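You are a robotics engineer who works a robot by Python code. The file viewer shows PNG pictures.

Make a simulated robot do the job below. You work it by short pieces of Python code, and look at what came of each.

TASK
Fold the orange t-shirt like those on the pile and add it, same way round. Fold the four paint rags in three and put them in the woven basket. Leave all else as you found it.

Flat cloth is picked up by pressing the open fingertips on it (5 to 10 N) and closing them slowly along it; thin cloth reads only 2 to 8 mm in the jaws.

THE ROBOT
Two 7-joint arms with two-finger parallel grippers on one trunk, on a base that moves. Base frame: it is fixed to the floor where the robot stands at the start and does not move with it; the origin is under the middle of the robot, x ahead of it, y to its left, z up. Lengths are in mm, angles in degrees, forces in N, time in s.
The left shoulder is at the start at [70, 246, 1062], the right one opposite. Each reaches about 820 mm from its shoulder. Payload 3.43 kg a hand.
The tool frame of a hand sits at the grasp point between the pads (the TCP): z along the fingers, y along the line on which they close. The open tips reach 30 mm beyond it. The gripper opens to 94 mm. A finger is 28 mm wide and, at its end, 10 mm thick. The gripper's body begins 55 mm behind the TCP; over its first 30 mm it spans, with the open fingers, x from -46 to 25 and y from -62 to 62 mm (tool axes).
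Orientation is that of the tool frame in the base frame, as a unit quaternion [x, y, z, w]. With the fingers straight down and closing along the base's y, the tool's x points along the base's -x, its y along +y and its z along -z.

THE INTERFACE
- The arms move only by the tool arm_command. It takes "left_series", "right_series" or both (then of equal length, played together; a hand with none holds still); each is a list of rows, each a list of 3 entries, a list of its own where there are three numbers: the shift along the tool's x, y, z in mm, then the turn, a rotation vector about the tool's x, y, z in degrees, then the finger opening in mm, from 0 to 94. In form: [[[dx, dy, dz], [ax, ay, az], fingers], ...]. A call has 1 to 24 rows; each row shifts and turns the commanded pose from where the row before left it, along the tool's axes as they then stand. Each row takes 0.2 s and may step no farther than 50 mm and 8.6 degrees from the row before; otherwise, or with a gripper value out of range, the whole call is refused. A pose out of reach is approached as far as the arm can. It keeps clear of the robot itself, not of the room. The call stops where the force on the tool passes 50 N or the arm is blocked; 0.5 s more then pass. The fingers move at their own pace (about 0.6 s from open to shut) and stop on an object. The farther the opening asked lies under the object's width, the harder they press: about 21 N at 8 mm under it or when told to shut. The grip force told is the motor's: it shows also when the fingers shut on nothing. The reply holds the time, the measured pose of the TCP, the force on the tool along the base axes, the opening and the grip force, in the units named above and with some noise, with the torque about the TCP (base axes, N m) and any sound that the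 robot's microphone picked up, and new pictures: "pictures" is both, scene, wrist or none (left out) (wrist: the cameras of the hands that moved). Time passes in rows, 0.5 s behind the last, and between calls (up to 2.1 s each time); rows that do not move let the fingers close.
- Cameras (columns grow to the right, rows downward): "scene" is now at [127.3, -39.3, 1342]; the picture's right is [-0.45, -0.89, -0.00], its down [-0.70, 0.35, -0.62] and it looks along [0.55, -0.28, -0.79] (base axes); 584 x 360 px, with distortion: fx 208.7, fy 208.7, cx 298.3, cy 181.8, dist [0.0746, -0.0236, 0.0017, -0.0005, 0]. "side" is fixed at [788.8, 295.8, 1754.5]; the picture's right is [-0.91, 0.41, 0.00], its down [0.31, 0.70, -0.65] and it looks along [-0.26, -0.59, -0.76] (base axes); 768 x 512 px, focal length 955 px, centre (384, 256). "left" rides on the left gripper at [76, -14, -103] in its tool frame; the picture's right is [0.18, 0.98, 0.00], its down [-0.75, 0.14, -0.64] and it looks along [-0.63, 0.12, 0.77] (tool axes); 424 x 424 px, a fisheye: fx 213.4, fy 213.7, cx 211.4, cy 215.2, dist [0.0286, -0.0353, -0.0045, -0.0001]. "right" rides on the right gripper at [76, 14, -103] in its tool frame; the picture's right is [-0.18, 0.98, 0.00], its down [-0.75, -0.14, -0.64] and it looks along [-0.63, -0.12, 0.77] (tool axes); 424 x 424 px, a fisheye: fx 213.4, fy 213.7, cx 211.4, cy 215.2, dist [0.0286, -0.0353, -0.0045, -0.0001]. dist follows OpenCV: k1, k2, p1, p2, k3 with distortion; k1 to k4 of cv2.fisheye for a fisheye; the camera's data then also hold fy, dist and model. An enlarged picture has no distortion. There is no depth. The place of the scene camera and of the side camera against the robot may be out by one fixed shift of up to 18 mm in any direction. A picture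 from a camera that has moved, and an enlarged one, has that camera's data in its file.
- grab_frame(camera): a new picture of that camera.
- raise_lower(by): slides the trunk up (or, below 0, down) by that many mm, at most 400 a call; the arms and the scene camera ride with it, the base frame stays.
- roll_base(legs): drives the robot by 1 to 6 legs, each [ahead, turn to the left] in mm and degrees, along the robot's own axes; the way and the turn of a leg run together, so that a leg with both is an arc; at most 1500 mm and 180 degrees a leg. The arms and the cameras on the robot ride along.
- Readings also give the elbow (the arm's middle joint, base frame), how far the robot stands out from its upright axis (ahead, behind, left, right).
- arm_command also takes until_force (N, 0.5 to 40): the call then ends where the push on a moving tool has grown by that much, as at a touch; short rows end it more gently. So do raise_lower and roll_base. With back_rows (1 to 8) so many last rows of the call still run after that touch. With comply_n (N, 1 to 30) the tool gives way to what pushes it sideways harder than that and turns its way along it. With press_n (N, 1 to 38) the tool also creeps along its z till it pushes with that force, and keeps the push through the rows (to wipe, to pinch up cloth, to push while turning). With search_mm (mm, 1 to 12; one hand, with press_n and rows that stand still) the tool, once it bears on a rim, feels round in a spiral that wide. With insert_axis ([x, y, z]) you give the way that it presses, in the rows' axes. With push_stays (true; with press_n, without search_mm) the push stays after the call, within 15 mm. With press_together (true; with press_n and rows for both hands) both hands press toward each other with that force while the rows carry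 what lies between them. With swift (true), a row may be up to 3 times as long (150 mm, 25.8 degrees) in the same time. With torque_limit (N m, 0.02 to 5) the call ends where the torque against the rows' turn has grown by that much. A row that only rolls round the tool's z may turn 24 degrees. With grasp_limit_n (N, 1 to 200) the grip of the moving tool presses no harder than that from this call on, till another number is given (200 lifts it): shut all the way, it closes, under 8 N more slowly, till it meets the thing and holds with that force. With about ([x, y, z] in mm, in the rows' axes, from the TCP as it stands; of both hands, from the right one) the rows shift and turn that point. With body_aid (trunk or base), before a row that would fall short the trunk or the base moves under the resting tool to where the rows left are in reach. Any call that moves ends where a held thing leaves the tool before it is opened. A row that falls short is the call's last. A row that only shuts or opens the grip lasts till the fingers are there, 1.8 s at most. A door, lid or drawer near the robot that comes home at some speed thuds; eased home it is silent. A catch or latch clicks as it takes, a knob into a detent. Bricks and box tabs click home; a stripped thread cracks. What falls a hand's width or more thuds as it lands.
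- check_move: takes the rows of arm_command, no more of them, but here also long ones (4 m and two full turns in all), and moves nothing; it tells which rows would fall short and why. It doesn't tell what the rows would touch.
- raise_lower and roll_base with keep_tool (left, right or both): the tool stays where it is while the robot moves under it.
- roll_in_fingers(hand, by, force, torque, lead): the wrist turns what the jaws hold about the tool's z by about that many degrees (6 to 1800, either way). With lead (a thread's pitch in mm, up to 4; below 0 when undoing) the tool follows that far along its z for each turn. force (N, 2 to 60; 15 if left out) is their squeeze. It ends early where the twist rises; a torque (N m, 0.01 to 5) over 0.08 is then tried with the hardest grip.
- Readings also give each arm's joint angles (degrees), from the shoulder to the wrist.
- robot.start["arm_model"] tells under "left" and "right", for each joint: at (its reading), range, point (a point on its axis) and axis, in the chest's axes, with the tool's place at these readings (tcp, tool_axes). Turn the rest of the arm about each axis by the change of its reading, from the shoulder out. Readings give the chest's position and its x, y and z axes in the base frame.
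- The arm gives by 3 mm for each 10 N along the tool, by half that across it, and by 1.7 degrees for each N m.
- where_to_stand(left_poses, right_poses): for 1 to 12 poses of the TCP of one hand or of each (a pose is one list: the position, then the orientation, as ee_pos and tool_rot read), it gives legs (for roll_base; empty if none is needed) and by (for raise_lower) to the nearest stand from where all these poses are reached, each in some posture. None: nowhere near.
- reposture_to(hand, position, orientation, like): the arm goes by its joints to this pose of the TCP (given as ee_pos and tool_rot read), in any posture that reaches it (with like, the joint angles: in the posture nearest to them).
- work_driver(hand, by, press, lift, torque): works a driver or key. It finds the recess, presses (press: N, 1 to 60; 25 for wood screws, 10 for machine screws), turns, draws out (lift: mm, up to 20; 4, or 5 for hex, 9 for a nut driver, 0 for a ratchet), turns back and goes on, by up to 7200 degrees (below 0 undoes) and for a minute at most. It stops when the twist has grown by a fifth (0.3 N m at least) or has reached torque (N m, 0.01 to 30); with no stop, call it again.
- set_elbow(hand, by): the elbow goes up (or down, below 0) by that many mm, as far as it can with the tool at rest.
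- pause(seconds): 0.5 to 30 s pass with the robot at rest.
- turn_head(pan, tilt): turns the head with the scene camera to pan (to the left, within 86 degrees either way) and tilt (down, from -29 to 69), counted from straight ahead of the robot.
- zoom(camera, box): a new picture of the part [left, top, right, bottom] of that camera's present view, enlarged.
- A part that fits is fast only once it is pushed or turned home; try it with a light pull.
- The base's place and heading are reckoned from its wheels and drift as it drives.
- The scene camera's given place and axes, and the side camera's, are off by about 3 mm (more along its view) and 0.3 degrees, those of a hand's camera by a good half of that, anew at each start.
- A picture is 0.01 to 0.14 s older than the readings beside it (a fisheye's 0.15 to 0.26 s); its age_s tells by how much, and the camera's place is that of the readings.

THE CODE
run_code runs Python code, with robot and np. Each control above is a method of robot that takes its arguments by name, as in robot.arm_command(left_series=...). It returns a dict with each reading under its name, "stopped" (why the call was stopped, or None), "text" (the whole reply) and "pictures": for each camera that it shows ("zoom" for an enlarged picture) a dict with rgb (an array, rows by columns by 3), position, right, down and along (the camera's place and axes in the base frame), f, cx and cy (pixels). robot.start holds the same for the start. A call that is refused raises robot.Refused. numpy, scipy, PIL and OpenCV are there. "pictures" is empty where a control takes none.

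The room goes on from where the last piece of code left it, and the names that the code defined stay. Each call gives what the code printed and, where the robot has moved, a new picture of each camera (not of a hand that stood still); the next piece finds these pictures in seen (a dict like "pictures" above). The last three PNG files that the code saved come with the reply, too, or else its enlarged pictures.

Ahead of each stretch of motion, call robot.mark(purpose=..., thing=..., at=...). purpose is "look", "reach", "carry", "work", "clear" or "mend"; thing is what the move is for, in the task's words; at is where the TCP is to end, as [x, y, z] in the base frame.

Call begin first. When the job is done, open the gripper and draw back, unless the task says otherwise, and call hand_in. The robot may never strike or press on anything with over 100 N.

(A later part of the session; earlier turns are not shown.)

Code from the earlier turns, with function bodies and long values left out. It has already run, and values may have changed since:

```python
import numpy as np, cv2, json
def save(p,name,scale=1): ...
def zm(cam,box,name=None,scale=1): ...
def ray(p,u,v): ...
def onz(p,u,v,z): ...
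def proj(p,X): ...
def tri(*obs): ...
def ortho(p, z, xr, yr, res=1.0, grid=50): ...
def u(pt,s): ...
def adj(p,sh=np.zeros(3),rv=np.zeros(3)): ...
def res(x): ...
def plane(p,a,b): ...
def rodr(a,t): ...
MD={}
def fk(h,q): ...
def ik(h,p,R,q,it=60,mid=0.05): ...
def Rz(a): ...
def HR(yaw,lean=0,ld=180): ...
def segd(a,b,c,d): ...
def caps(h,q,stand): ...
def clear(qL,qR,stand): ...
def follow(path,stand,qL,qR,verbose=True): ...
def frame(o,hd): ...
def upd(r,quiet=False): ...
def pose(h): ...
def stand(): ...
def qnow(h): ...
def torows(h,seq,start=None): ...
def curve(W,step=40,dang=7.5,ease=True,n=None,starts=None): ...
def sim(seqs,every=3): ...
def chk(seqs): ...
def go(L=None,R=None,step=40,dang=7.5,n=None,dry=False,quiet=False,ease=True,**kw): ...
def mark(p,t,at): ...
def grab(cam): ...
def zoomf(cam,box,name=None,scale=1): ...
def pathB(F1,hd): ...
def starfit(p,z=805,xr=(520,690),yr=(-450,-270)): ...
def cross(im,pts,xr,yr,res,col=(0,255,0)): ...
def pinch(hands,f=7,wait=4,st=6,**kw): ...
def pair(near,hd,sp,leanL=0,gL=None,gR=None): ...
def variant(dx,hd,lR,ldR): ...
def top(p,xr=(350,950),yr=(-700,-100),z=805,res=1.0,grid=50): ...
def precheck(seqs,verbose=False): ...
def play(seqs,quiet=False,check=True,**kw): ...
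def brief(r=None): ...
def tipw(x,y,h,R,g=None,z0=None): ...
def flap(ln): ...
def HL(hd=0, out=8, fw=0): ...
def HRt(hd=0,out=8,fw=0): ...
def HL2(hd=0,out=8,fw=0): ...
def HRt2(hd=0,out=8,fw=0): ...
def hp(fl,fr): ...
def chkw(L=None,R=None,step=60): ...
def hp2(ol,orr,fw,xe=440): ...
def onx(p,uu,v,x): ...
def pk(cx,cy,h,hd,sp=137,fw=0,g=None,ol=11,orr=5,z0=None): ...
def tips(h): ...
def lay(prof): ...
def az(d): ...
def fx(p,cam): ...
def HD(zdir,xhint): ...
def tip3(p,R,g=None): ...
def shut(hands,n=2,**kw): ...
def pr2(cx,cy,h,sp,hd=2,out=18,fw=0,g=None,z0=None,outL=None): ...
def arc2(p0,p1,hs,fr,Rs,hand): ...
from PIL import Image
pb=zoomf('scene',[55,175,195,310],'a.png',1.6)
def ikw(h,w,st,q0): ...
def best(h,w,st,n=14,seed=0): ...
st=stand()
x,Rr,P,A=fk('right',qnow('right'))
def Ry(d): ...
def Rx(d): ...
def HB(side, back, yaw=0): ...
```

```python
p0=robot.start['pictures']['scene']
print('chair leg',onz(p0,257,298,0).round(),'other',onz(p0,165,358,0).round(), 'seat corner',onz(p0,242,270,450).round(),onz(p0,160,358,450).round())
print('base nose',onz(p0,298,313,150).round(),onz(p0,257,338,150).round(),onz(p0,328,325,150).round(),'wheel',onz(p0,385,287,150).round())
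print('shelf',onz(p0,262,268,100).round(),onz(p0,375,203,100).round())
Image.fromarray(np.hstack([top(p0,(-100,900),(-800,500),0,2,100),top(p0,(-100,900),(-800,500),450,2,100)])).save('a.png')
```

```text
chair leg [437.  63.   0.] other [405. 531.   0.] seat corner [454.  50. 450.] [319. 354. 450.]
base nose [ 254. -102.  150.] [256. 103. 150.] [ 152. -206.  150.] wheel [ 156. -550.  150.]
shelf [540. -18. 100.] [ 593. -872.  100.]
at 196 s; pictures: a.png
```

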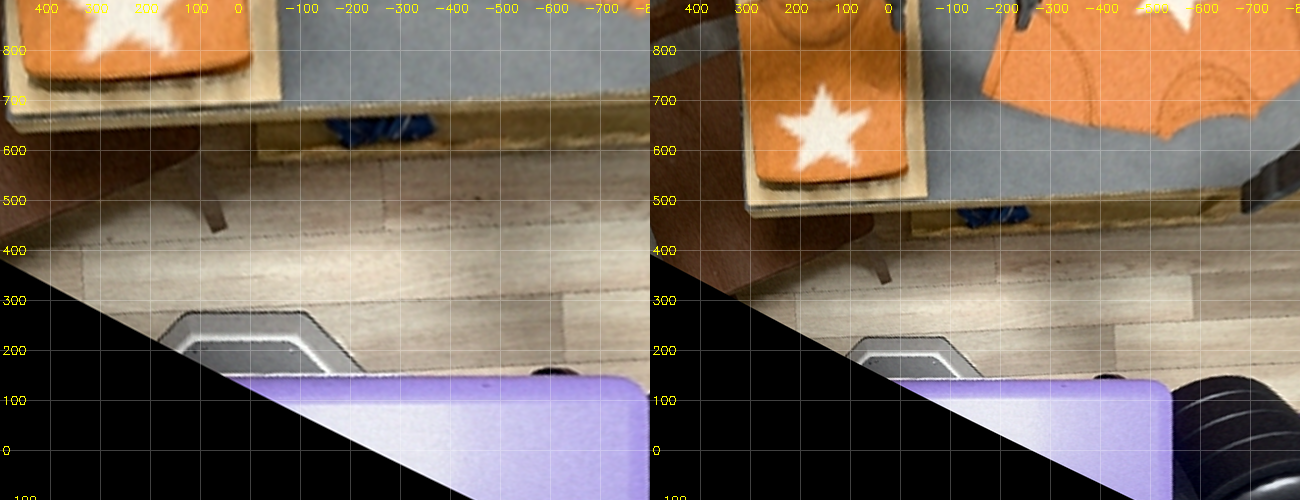

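```python
H0L=HL2(-2,2,0); H0R=HRt(-2,2,0)
L=[tipw(712,-229,44,HL2(-2,2,8),34),tipw(700,-229,30,HL2(-2,2,1),34),tipw(699,-229,18,H0L,34),tipw(699,-229,11,H0L,34)]
R=[tipw(695,-426,46,HRt(-2,2,8),34),tipw(670,-426,30,HRt(-2,2,1),34),tipw(672,-426,14,H0R,34),tipw(689,-426,11,H0R,34)]
mark('reach','teal paint rag',L[-1][0])
go(L=L,R=R,step=14)
pz=zoomf('scene',[205,180,315,255],'a.png',1.4)
pl=grab('left'); pr=grab('right')
Image.fromarray(np.hstack([pl['rgb'][60:260,120:320],pr['rgb'][60:260,120:320]])).resize((1400,700),Image.LANCZOS).save('b.png')
Image.fromarray(top(pz,(580,780),(-500,-150),806,0.4,25)).save('c.png')
```

```text
t=198.6 stopped=None
  l p=[698.9, -228.5, 844.0] F=[-0.2, -0.9, 2.5] grip=34.4 gf=0
  r p=[688.7, -426.6, 843.4] F=[-0.6, 0.1, 0.5] grip=33.8 gf=0
at 199 s; pictures: scene, right, left, side, a.png, b.png, c.png
```

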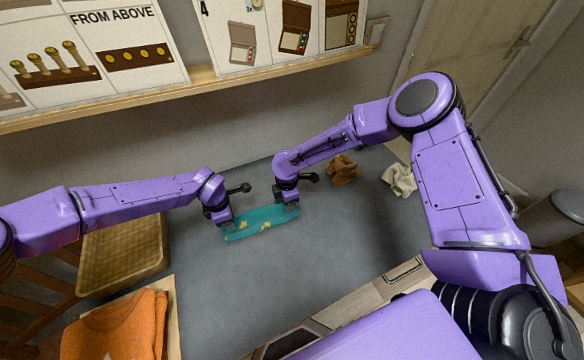

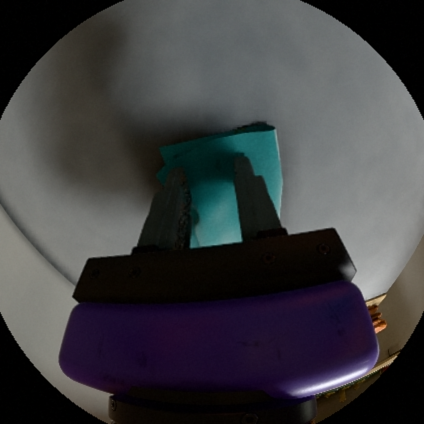

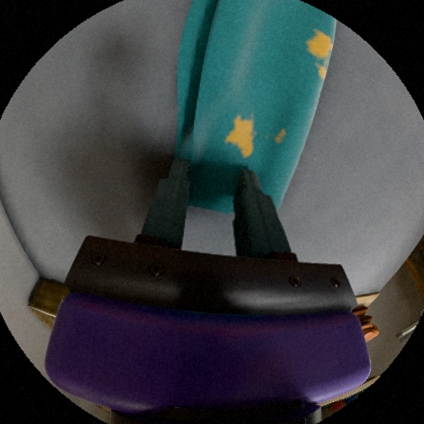

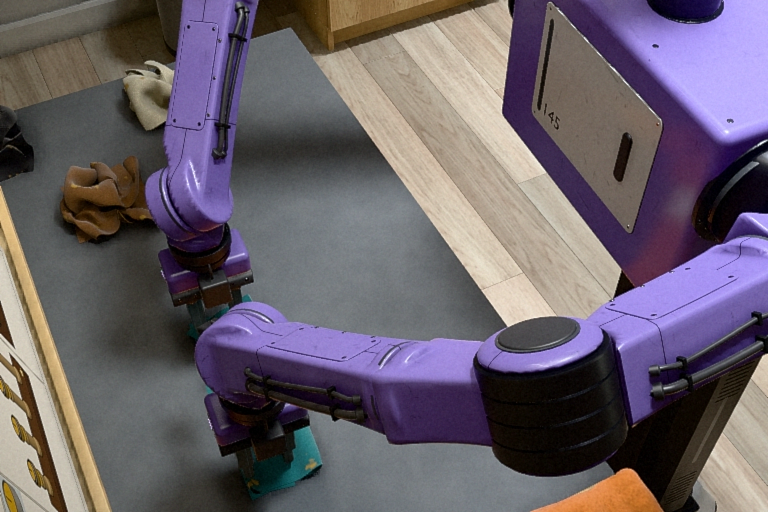

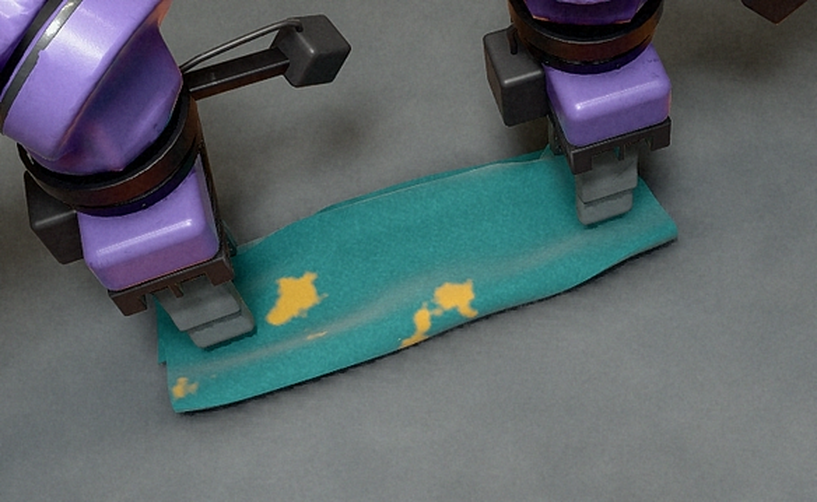

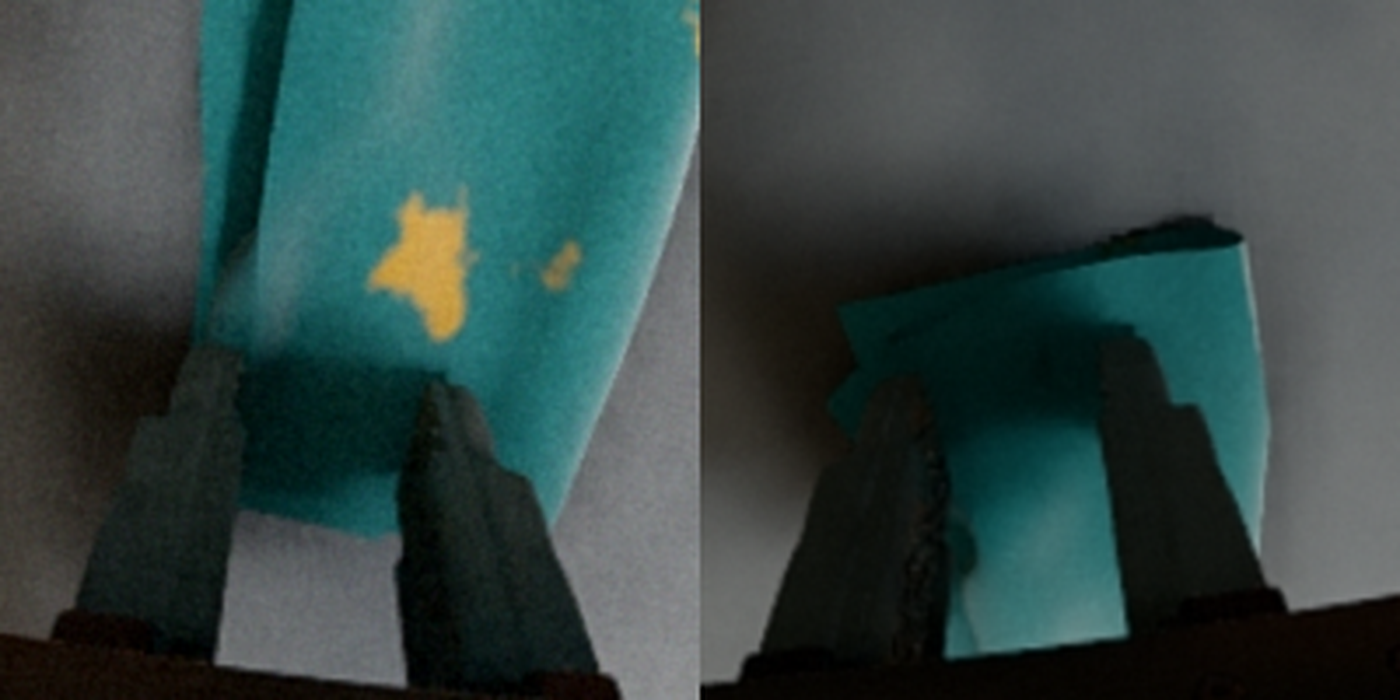

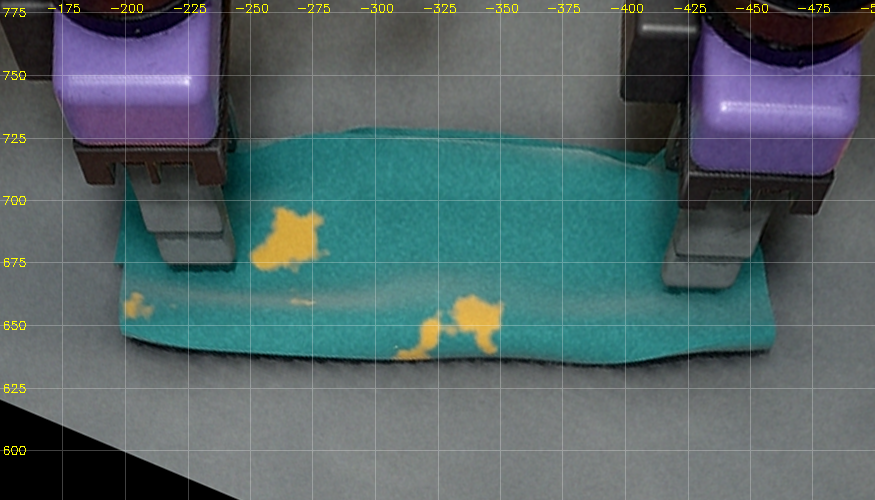

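```python
mark('reach','teal paint rag',pose('left')[0]-[0,0,8])
pinch(['left','right'],8,4,st=5)
print(tips('left'),tips('right'))
pl=grab('left'); pr=grab('right')
Image.fromarray(np.hstack([pl['rgb'][60:260,120:320],pr['rgb'][60:260,120:320]])).resize((1400,700),Image.LANCZOS).save('b.png')
pz=zoomf('scene',[205,180,315,255],'a.png',1.4)
```

```text
t=206.4 stopped=None
  l p=[699.0, -228.6, 833.0] F=[-0.6, 0.6, 7.6] grip=2.2 gf=2
  r p=[689.7, -426.1, 832.0] F=[1.8, 0.1, 7.8] grip=1.9 gf=21
[ 699.11344106 -229.57729679  803.01613731] [ 689.97314658 -425.00177559  802.0213527 ]
at 206 s; pictures: scene, right, left, side, b.png, a.png
```

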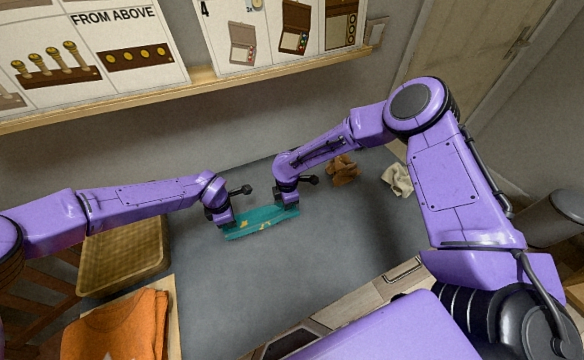

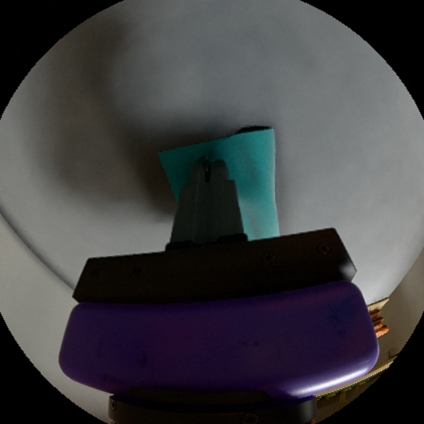

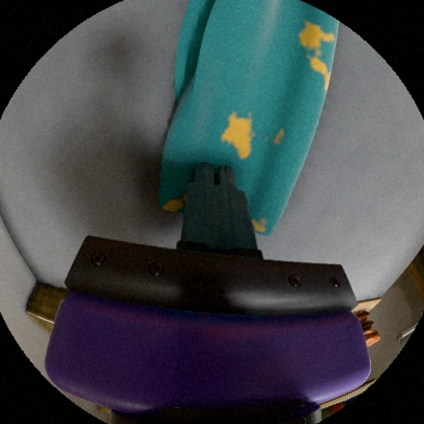

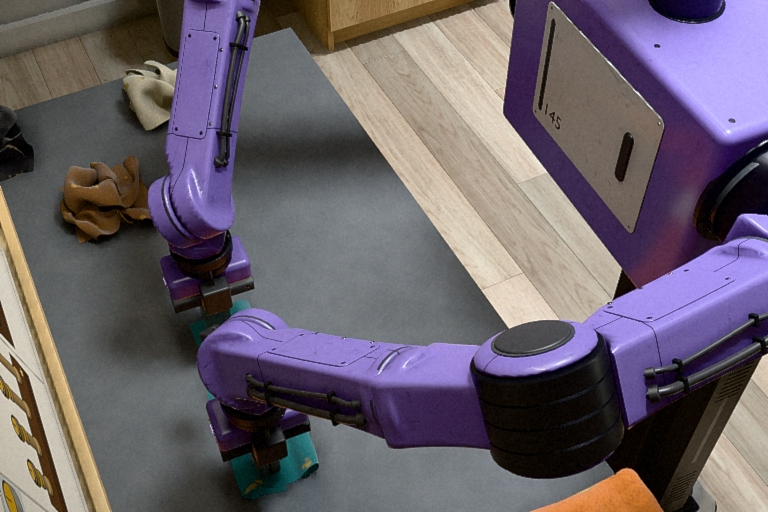

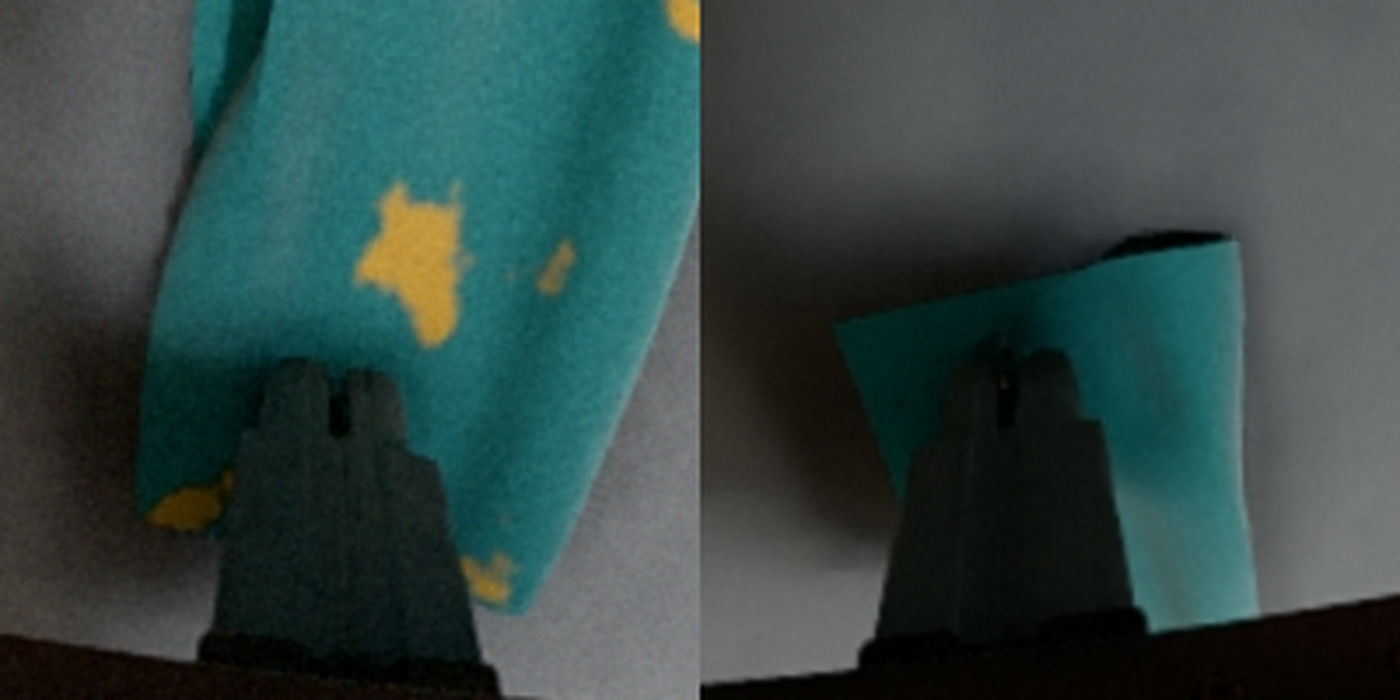

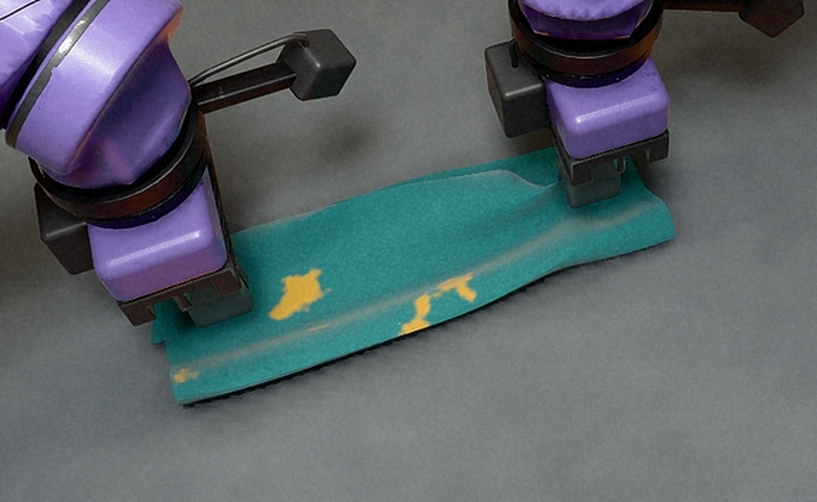

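```python
H2L=HL2(-2,2,2); H2R=HRt(-2,2,2)
L=[tipw(699,-229,9,H0L,0),tipw(704,-229,15,H2L,14),tipw(712,-229,16,H2L,46),tipw(713,-229,9,H2L,46)]
R=[tipw(693,-426,9,H0R,0),tipw(706,-426,13,H2R,0),tipw(703,-426,15,H2R,46),tipw(701,-426,9,H2R,46)]
mark('mend','teal paint rag',L[-1][0])
go(L=L,R=R,n=10)
pz=zoomf('scene',[205,180,315,255],'a.png',1.4)
pl=grab('left'); pr=grab('right')
Image.fromarray(np.hstack([pl['rgb'][60:260,120:320],pr['rgb'][60:260,120:320]])).resize((1400,700),Image.LANCZOS).save('b.png')
ps=zoomf('side',[170,280,370,512],'c.png',1.3)
```

```text
t=209.2 stopped=None
  l p=[714.1, -228.4, 836.4] F=[-0.3, 0.0, 0.0] grip=47.1 gf=0
  r p=[701.7, -426.8, 836.0] F=[0.2, -0.7, 0.9] grip=43.7 gf=0
at 209 s; pictures: scene, right, left, side, a.png, b.png, c.png
```

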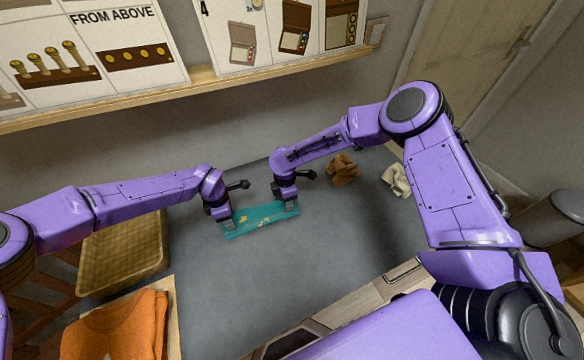

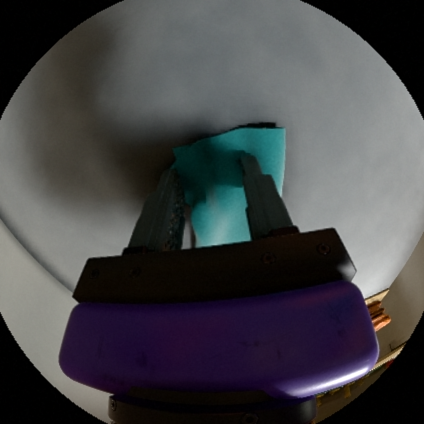

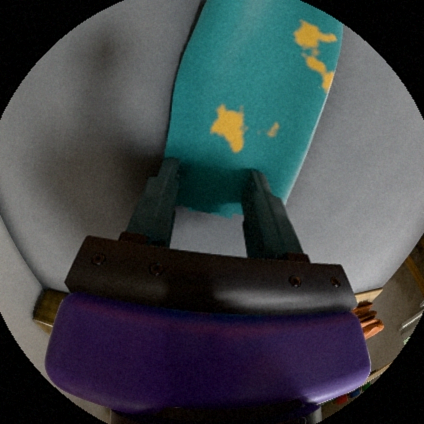

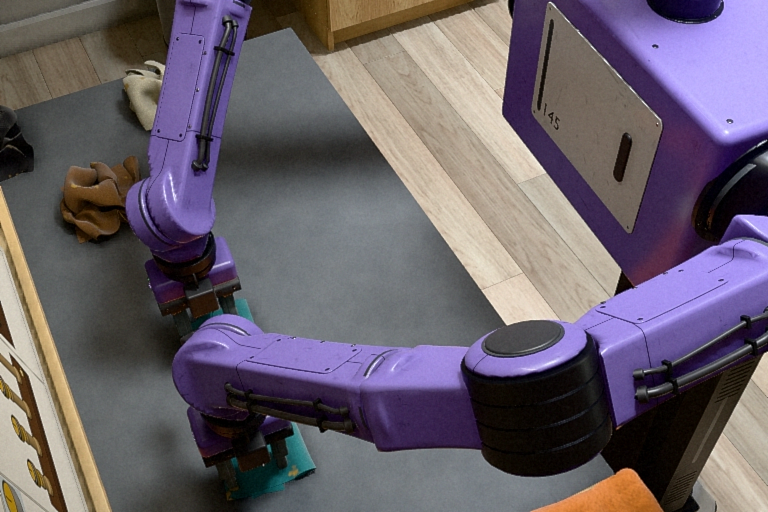

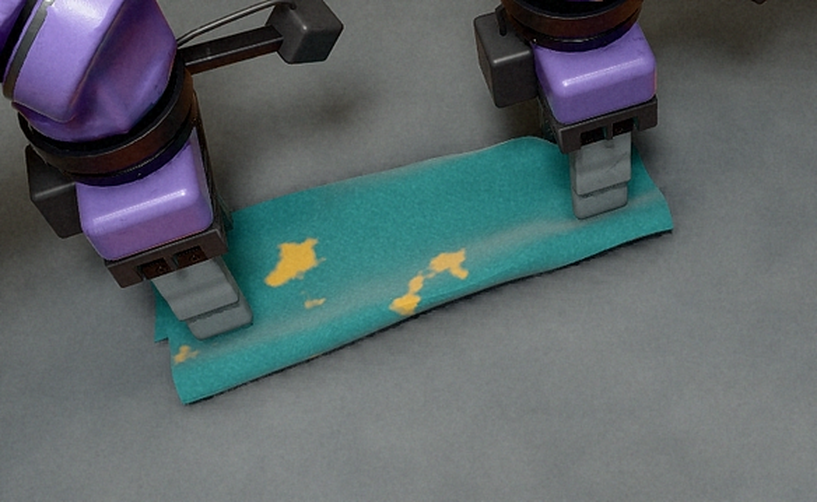

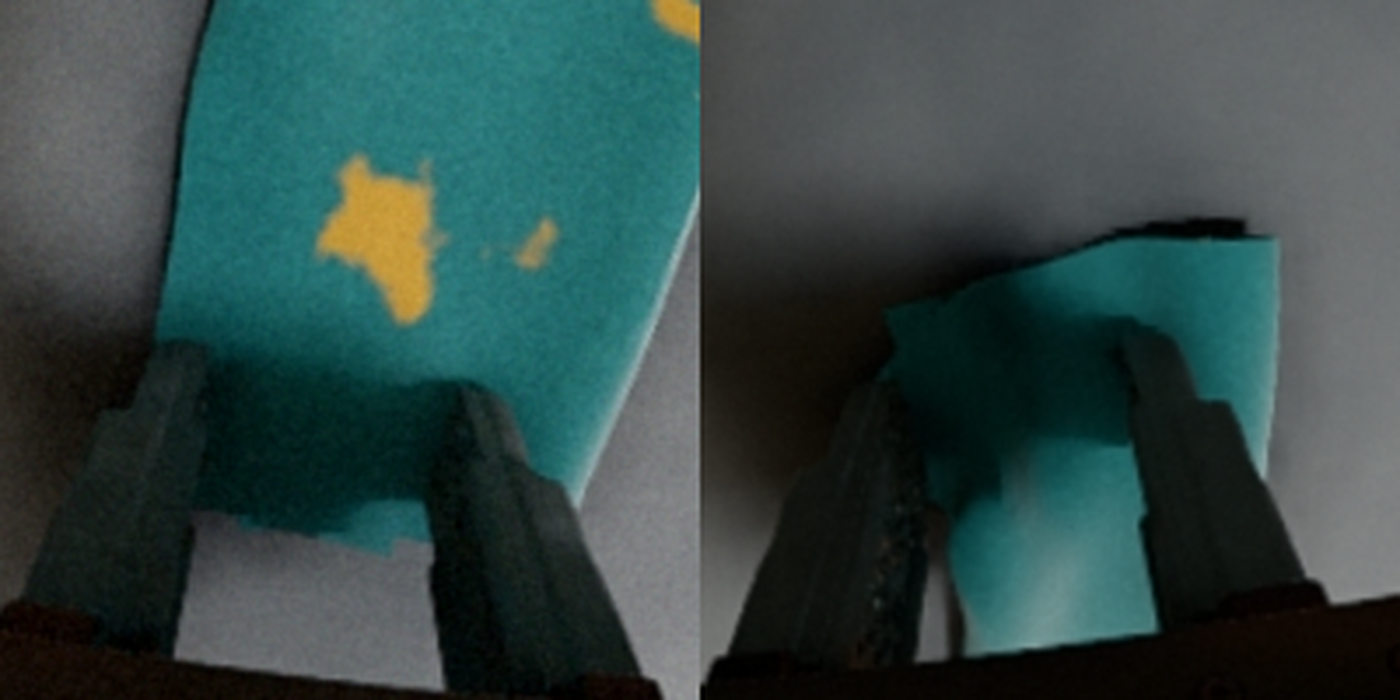

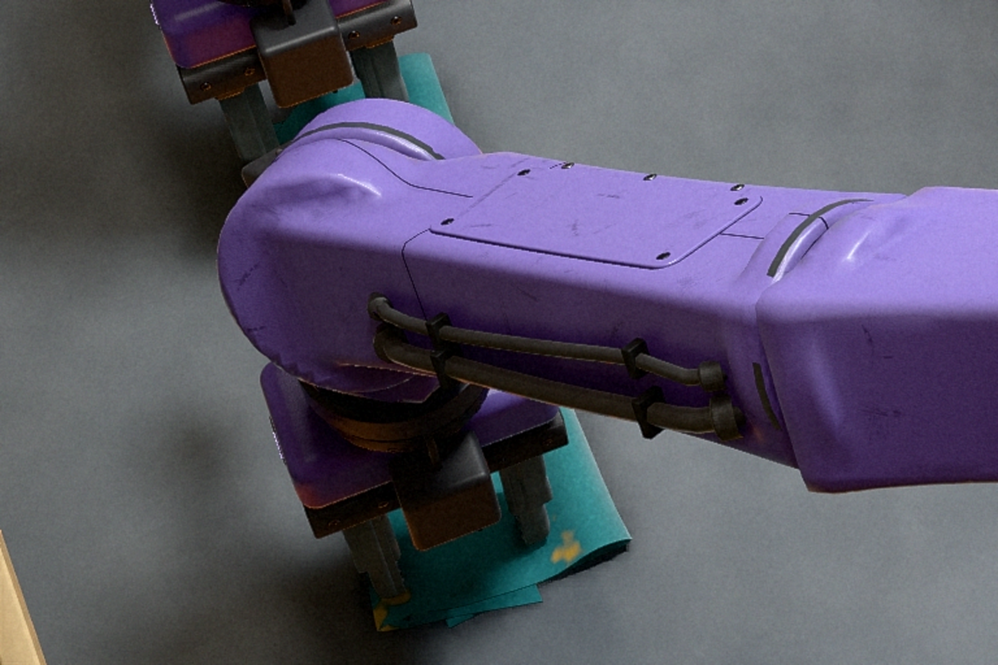

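```python
for nm,(a_,b_,z_) in dict(spine1=(378,630,808),bottom=(447,627,802),flap=(542,601,805),spine2=(630,543,810)).items(): print(nm,onz(ps,a_/1.3,b_/1.3,z_).round())
ps=zoomf('side',[205,450,325,512],'c.png',1.3)
Image.fromarray(np.vstack([top(pz,(600,780),(-500,-150),808,0.4,25)])).save('a.png')
print(tips('left'),tips('right'))
print([ (onz(pr,*q,803)).round() for q in ((173.5,148.5),(285,128))])
```

```text
spine1 [ 747. -209.  808.]
bottom [ 723. -203.  802.]
flap [ 687. -196.  805.]
spine2 [ 648. -203.  810.]
[ 712.85110324 -229.43869593  806.44400949] [ 700.40230612 -425.80112274  806.04472943]
[array([ 720., -455.,  803.]), array([ 644., -453.,  803.])]
at 209 s; pictures: c.png, a.png
```

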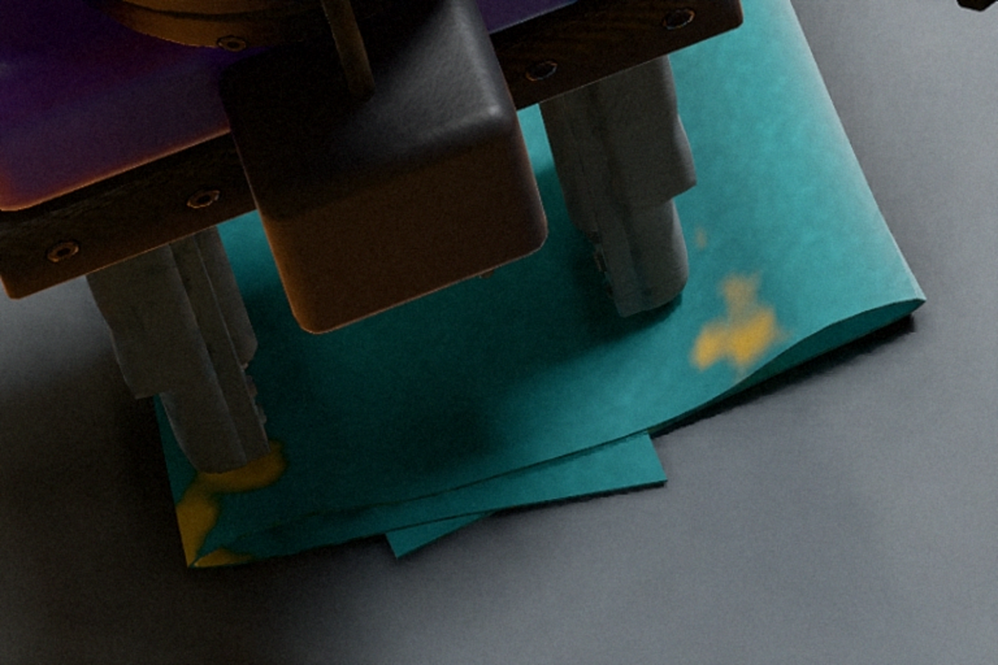

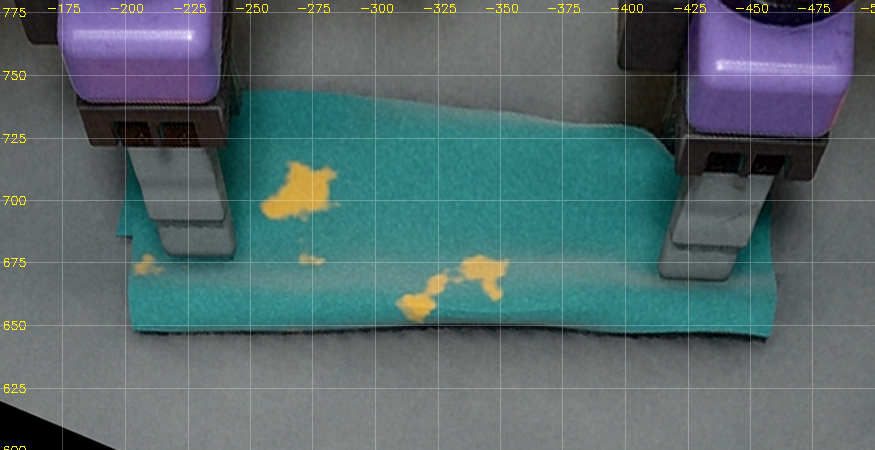

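```python
mark('mend','teal paint rag',(705,-229,840))
go(L=[tipw(712,-229,1,H2L,46),tipw(701,-229,1,H2L,46),tipw(689,-229,1,H2L,46),tipw(688,-229,14,H2L,46)],n=8)
pz=zoomf('scene',[205,180,315,255],None,1.4)
Image.fromarray(np.vstack([top(pz,(600,780),(-500,-150),808,0.4,25)])).save('a.png')
ps=zoomf('side',[215,450,335,512],'c.png',1.3)
```

```text
t=211.3 stopped=None
  l p=[689.2, -227.4, 846.1] F=[-0.2, -0.1, -0.8] grip=45.9 gf=0
  r p=[701.7, -427.4, 836.0] F=[-0.1, -0.3, 0.7] grip=46.8 gf=0
at 211 s; pictures: scene, right, left, side, a.png, c.png
```

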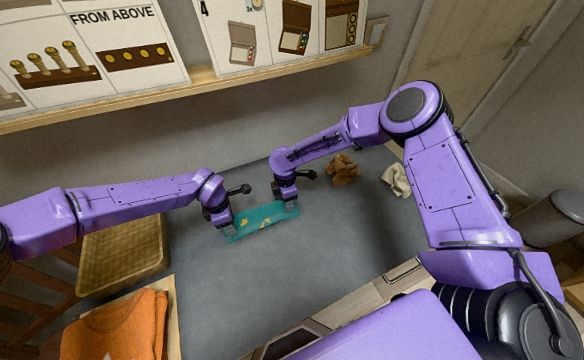

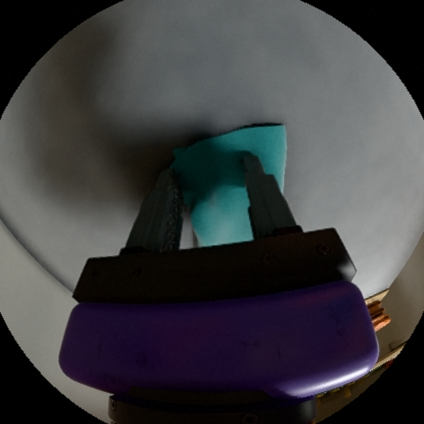

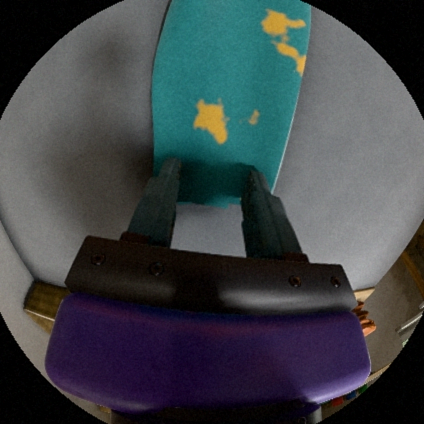

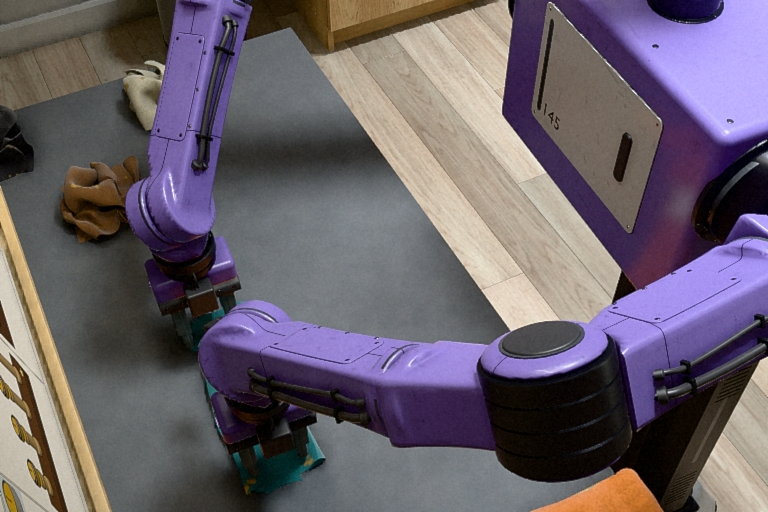

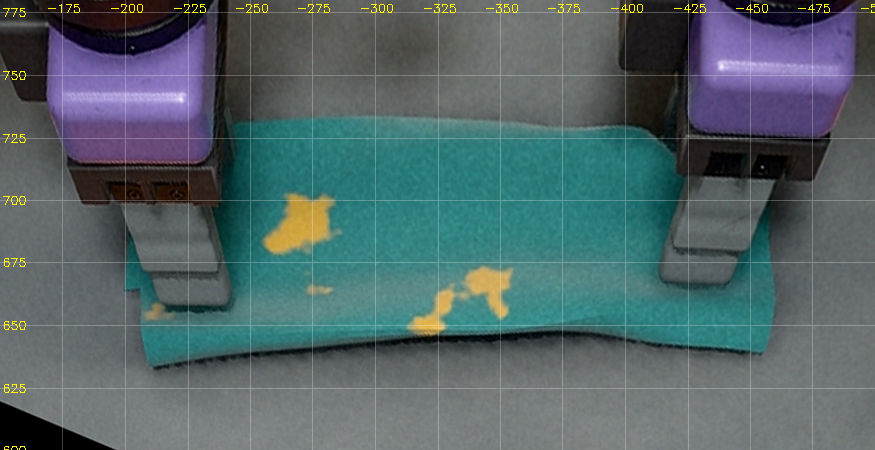

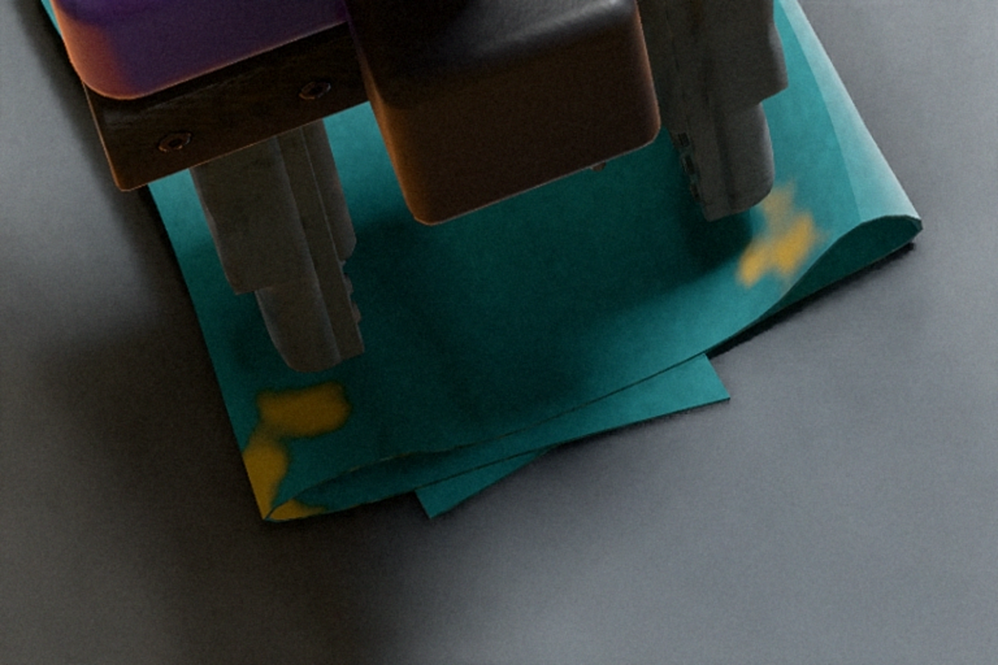

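```python
mark('mend','teal paint rag',(719,-231,832))
go(L=[tipw(700,-231,19,H2L,34),tipw(719,-231,18,H2L,27),tipw(720,-231,7,H2L,27)],n=6,quiet=True)
pinch(['left'],7,3,st=6)
pl=grab('left')
Image.fromarray(pl['rgb'][60:260,120:320]).resize((700,700),Image.LANCZOS).save('b.png')
ps=zoomf('side',[200,450,320,512],'c.png',1.3)
```

```text
t=220.2 stopped=None
  l p=[720.9, -230.6, 832.5] F=[-1.2, 0.6, 7.5] grip=4.0 gf=5
  r p=[701.1, -427.4, 836.4] F=[-0.5, 0.1, 0.5] grip=46.8 gf=0
at 220 s; pictures: scene, left, side, b.png, c.png
```

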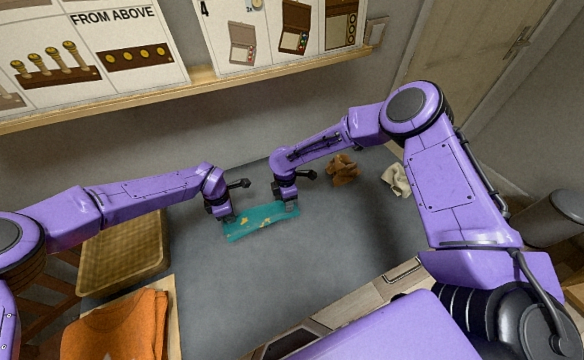

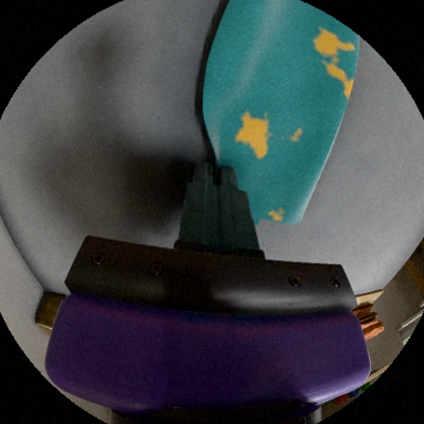

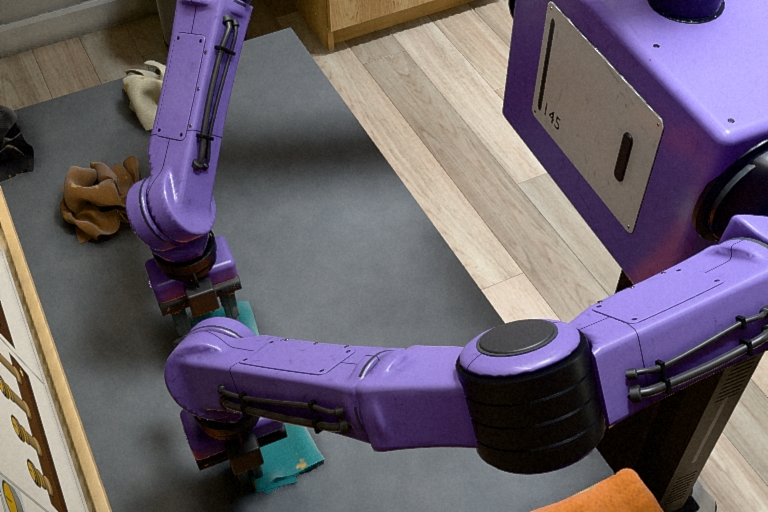

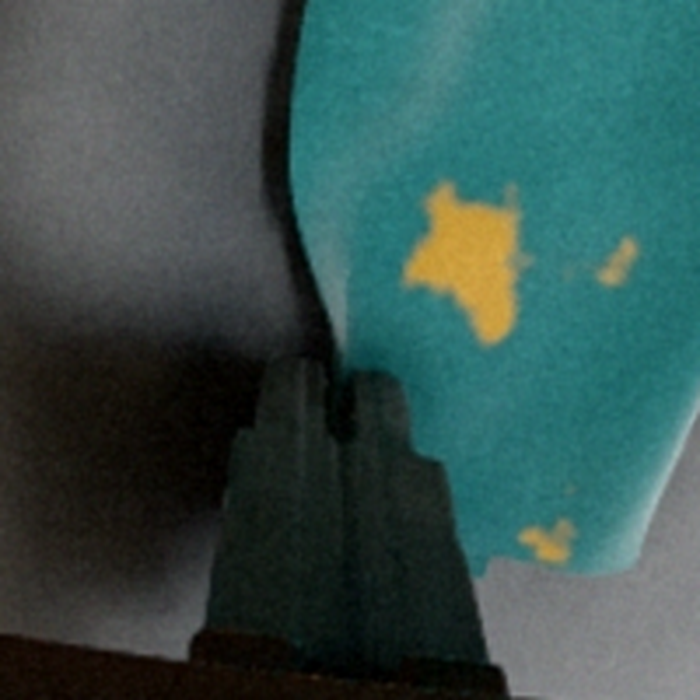

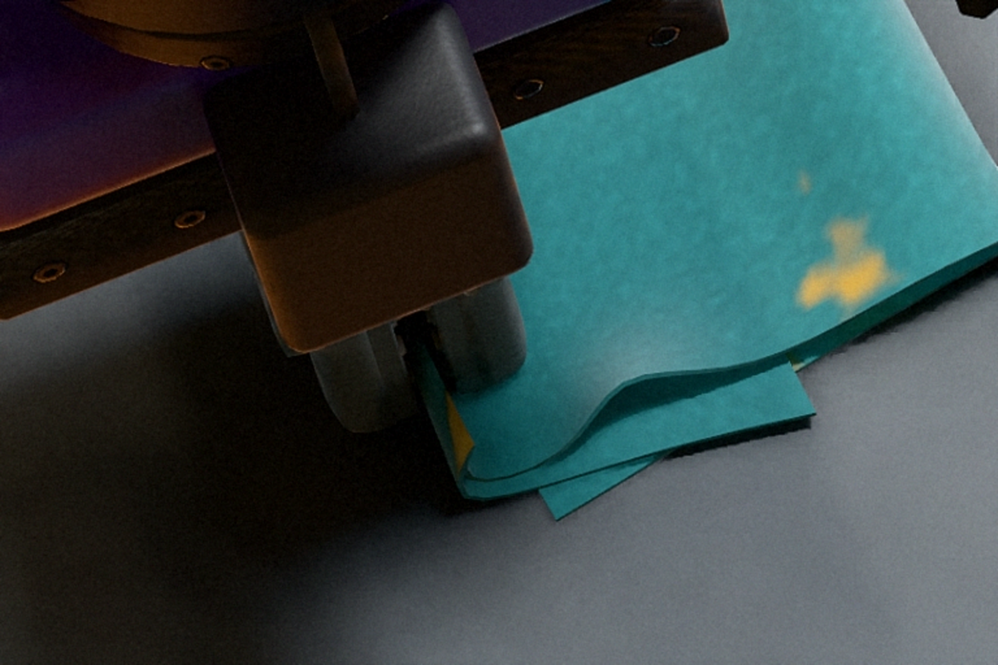

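```python
for nm,(a_,b_,z_) in dict(hookbase=(468,497,804),bottom=(557,519,802),flap=(816,413,805)).items(): print(nm,onz(ps,a_/1.3,b_/1.3,z_).round())
print(tips('left'))
pz=zoomf('scene',[205,180,315,255],None,1.4)
Image.fromarray(np.vstack([top(pz,(600,780),(-500,-150),808,0.4,25)])).save('a.png')
```

```text
hookbase [ 716. -207.  804.]
bottom [ 706. -201.  802.]
flap [ 670. -199.  805.]
[ 719.61340687 -231.51441427  802.54155337]
at 220 s; pictures: a.png
```

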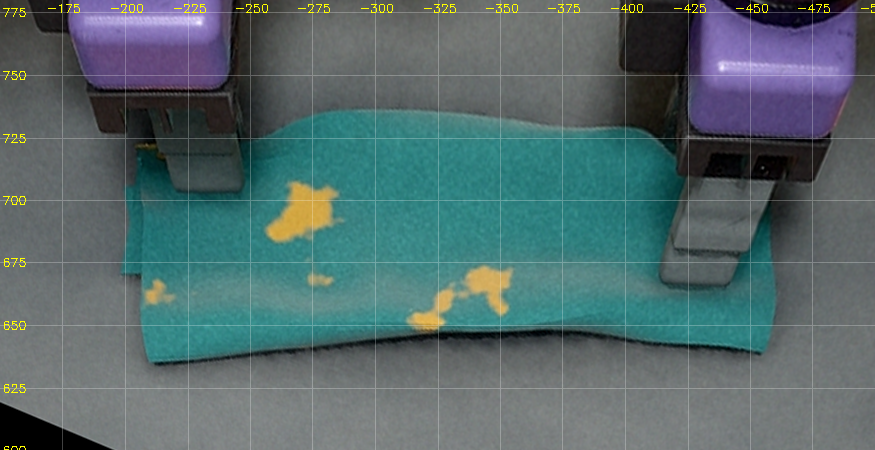

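```python
mark('mend','teal paint rag',(693,-231,840))
L=[tipw(716,-230,14,H2L,0),tipw(700,-229,32,H2L,0),tipw(686,-228,28,H2L,0),tipw(689,-228,12,H2L,0),tipw(692,-229,11,H2L,14),tipw(694,-231,12,H2L,39)]
R=[tipw(700.5,-426,5,H2R,46),tipw(700.5,-426,7,H2R,46),tipw(701,-426,10,H2R,46),tipw(702,-426,12,H2R,46),tipw(704,-426,12,H2R,42),tipw(706,-426,11,H2R,39)]
go(L=L,R=R,step=11)
pz=zoomf('scene',[205,180,315,255],None,1.4)
Image.fromarray(np.vstack([top(pz,(600,780),(-500,-150),808,0.4,25)])).save('a.png')
ps=zoomf('side',[215,450,335,512],'c.png',1.3)
pl=grab('left'); pr=grab('right')
Image.fromarray(np.hstack([pl['rgb'][60:260,120:320],pr['rgb'][60:260,120:320]])).resize((1400,700),Image.LANCZOS).save('b.png')
```

```text
t=222.5 stopped=None
  l p=[694.7, -229.7, 840.5] F=[-0.7, 0.0, -0.1] grip=39.4 gf=0
  r p=[707.6, -427.2, 842.1] F=[0.4, 0.4, 0.2] grip=38.8 gf=0
at 223 s; pictures: scene, right, left, side, a.png, c.png, b.png
```

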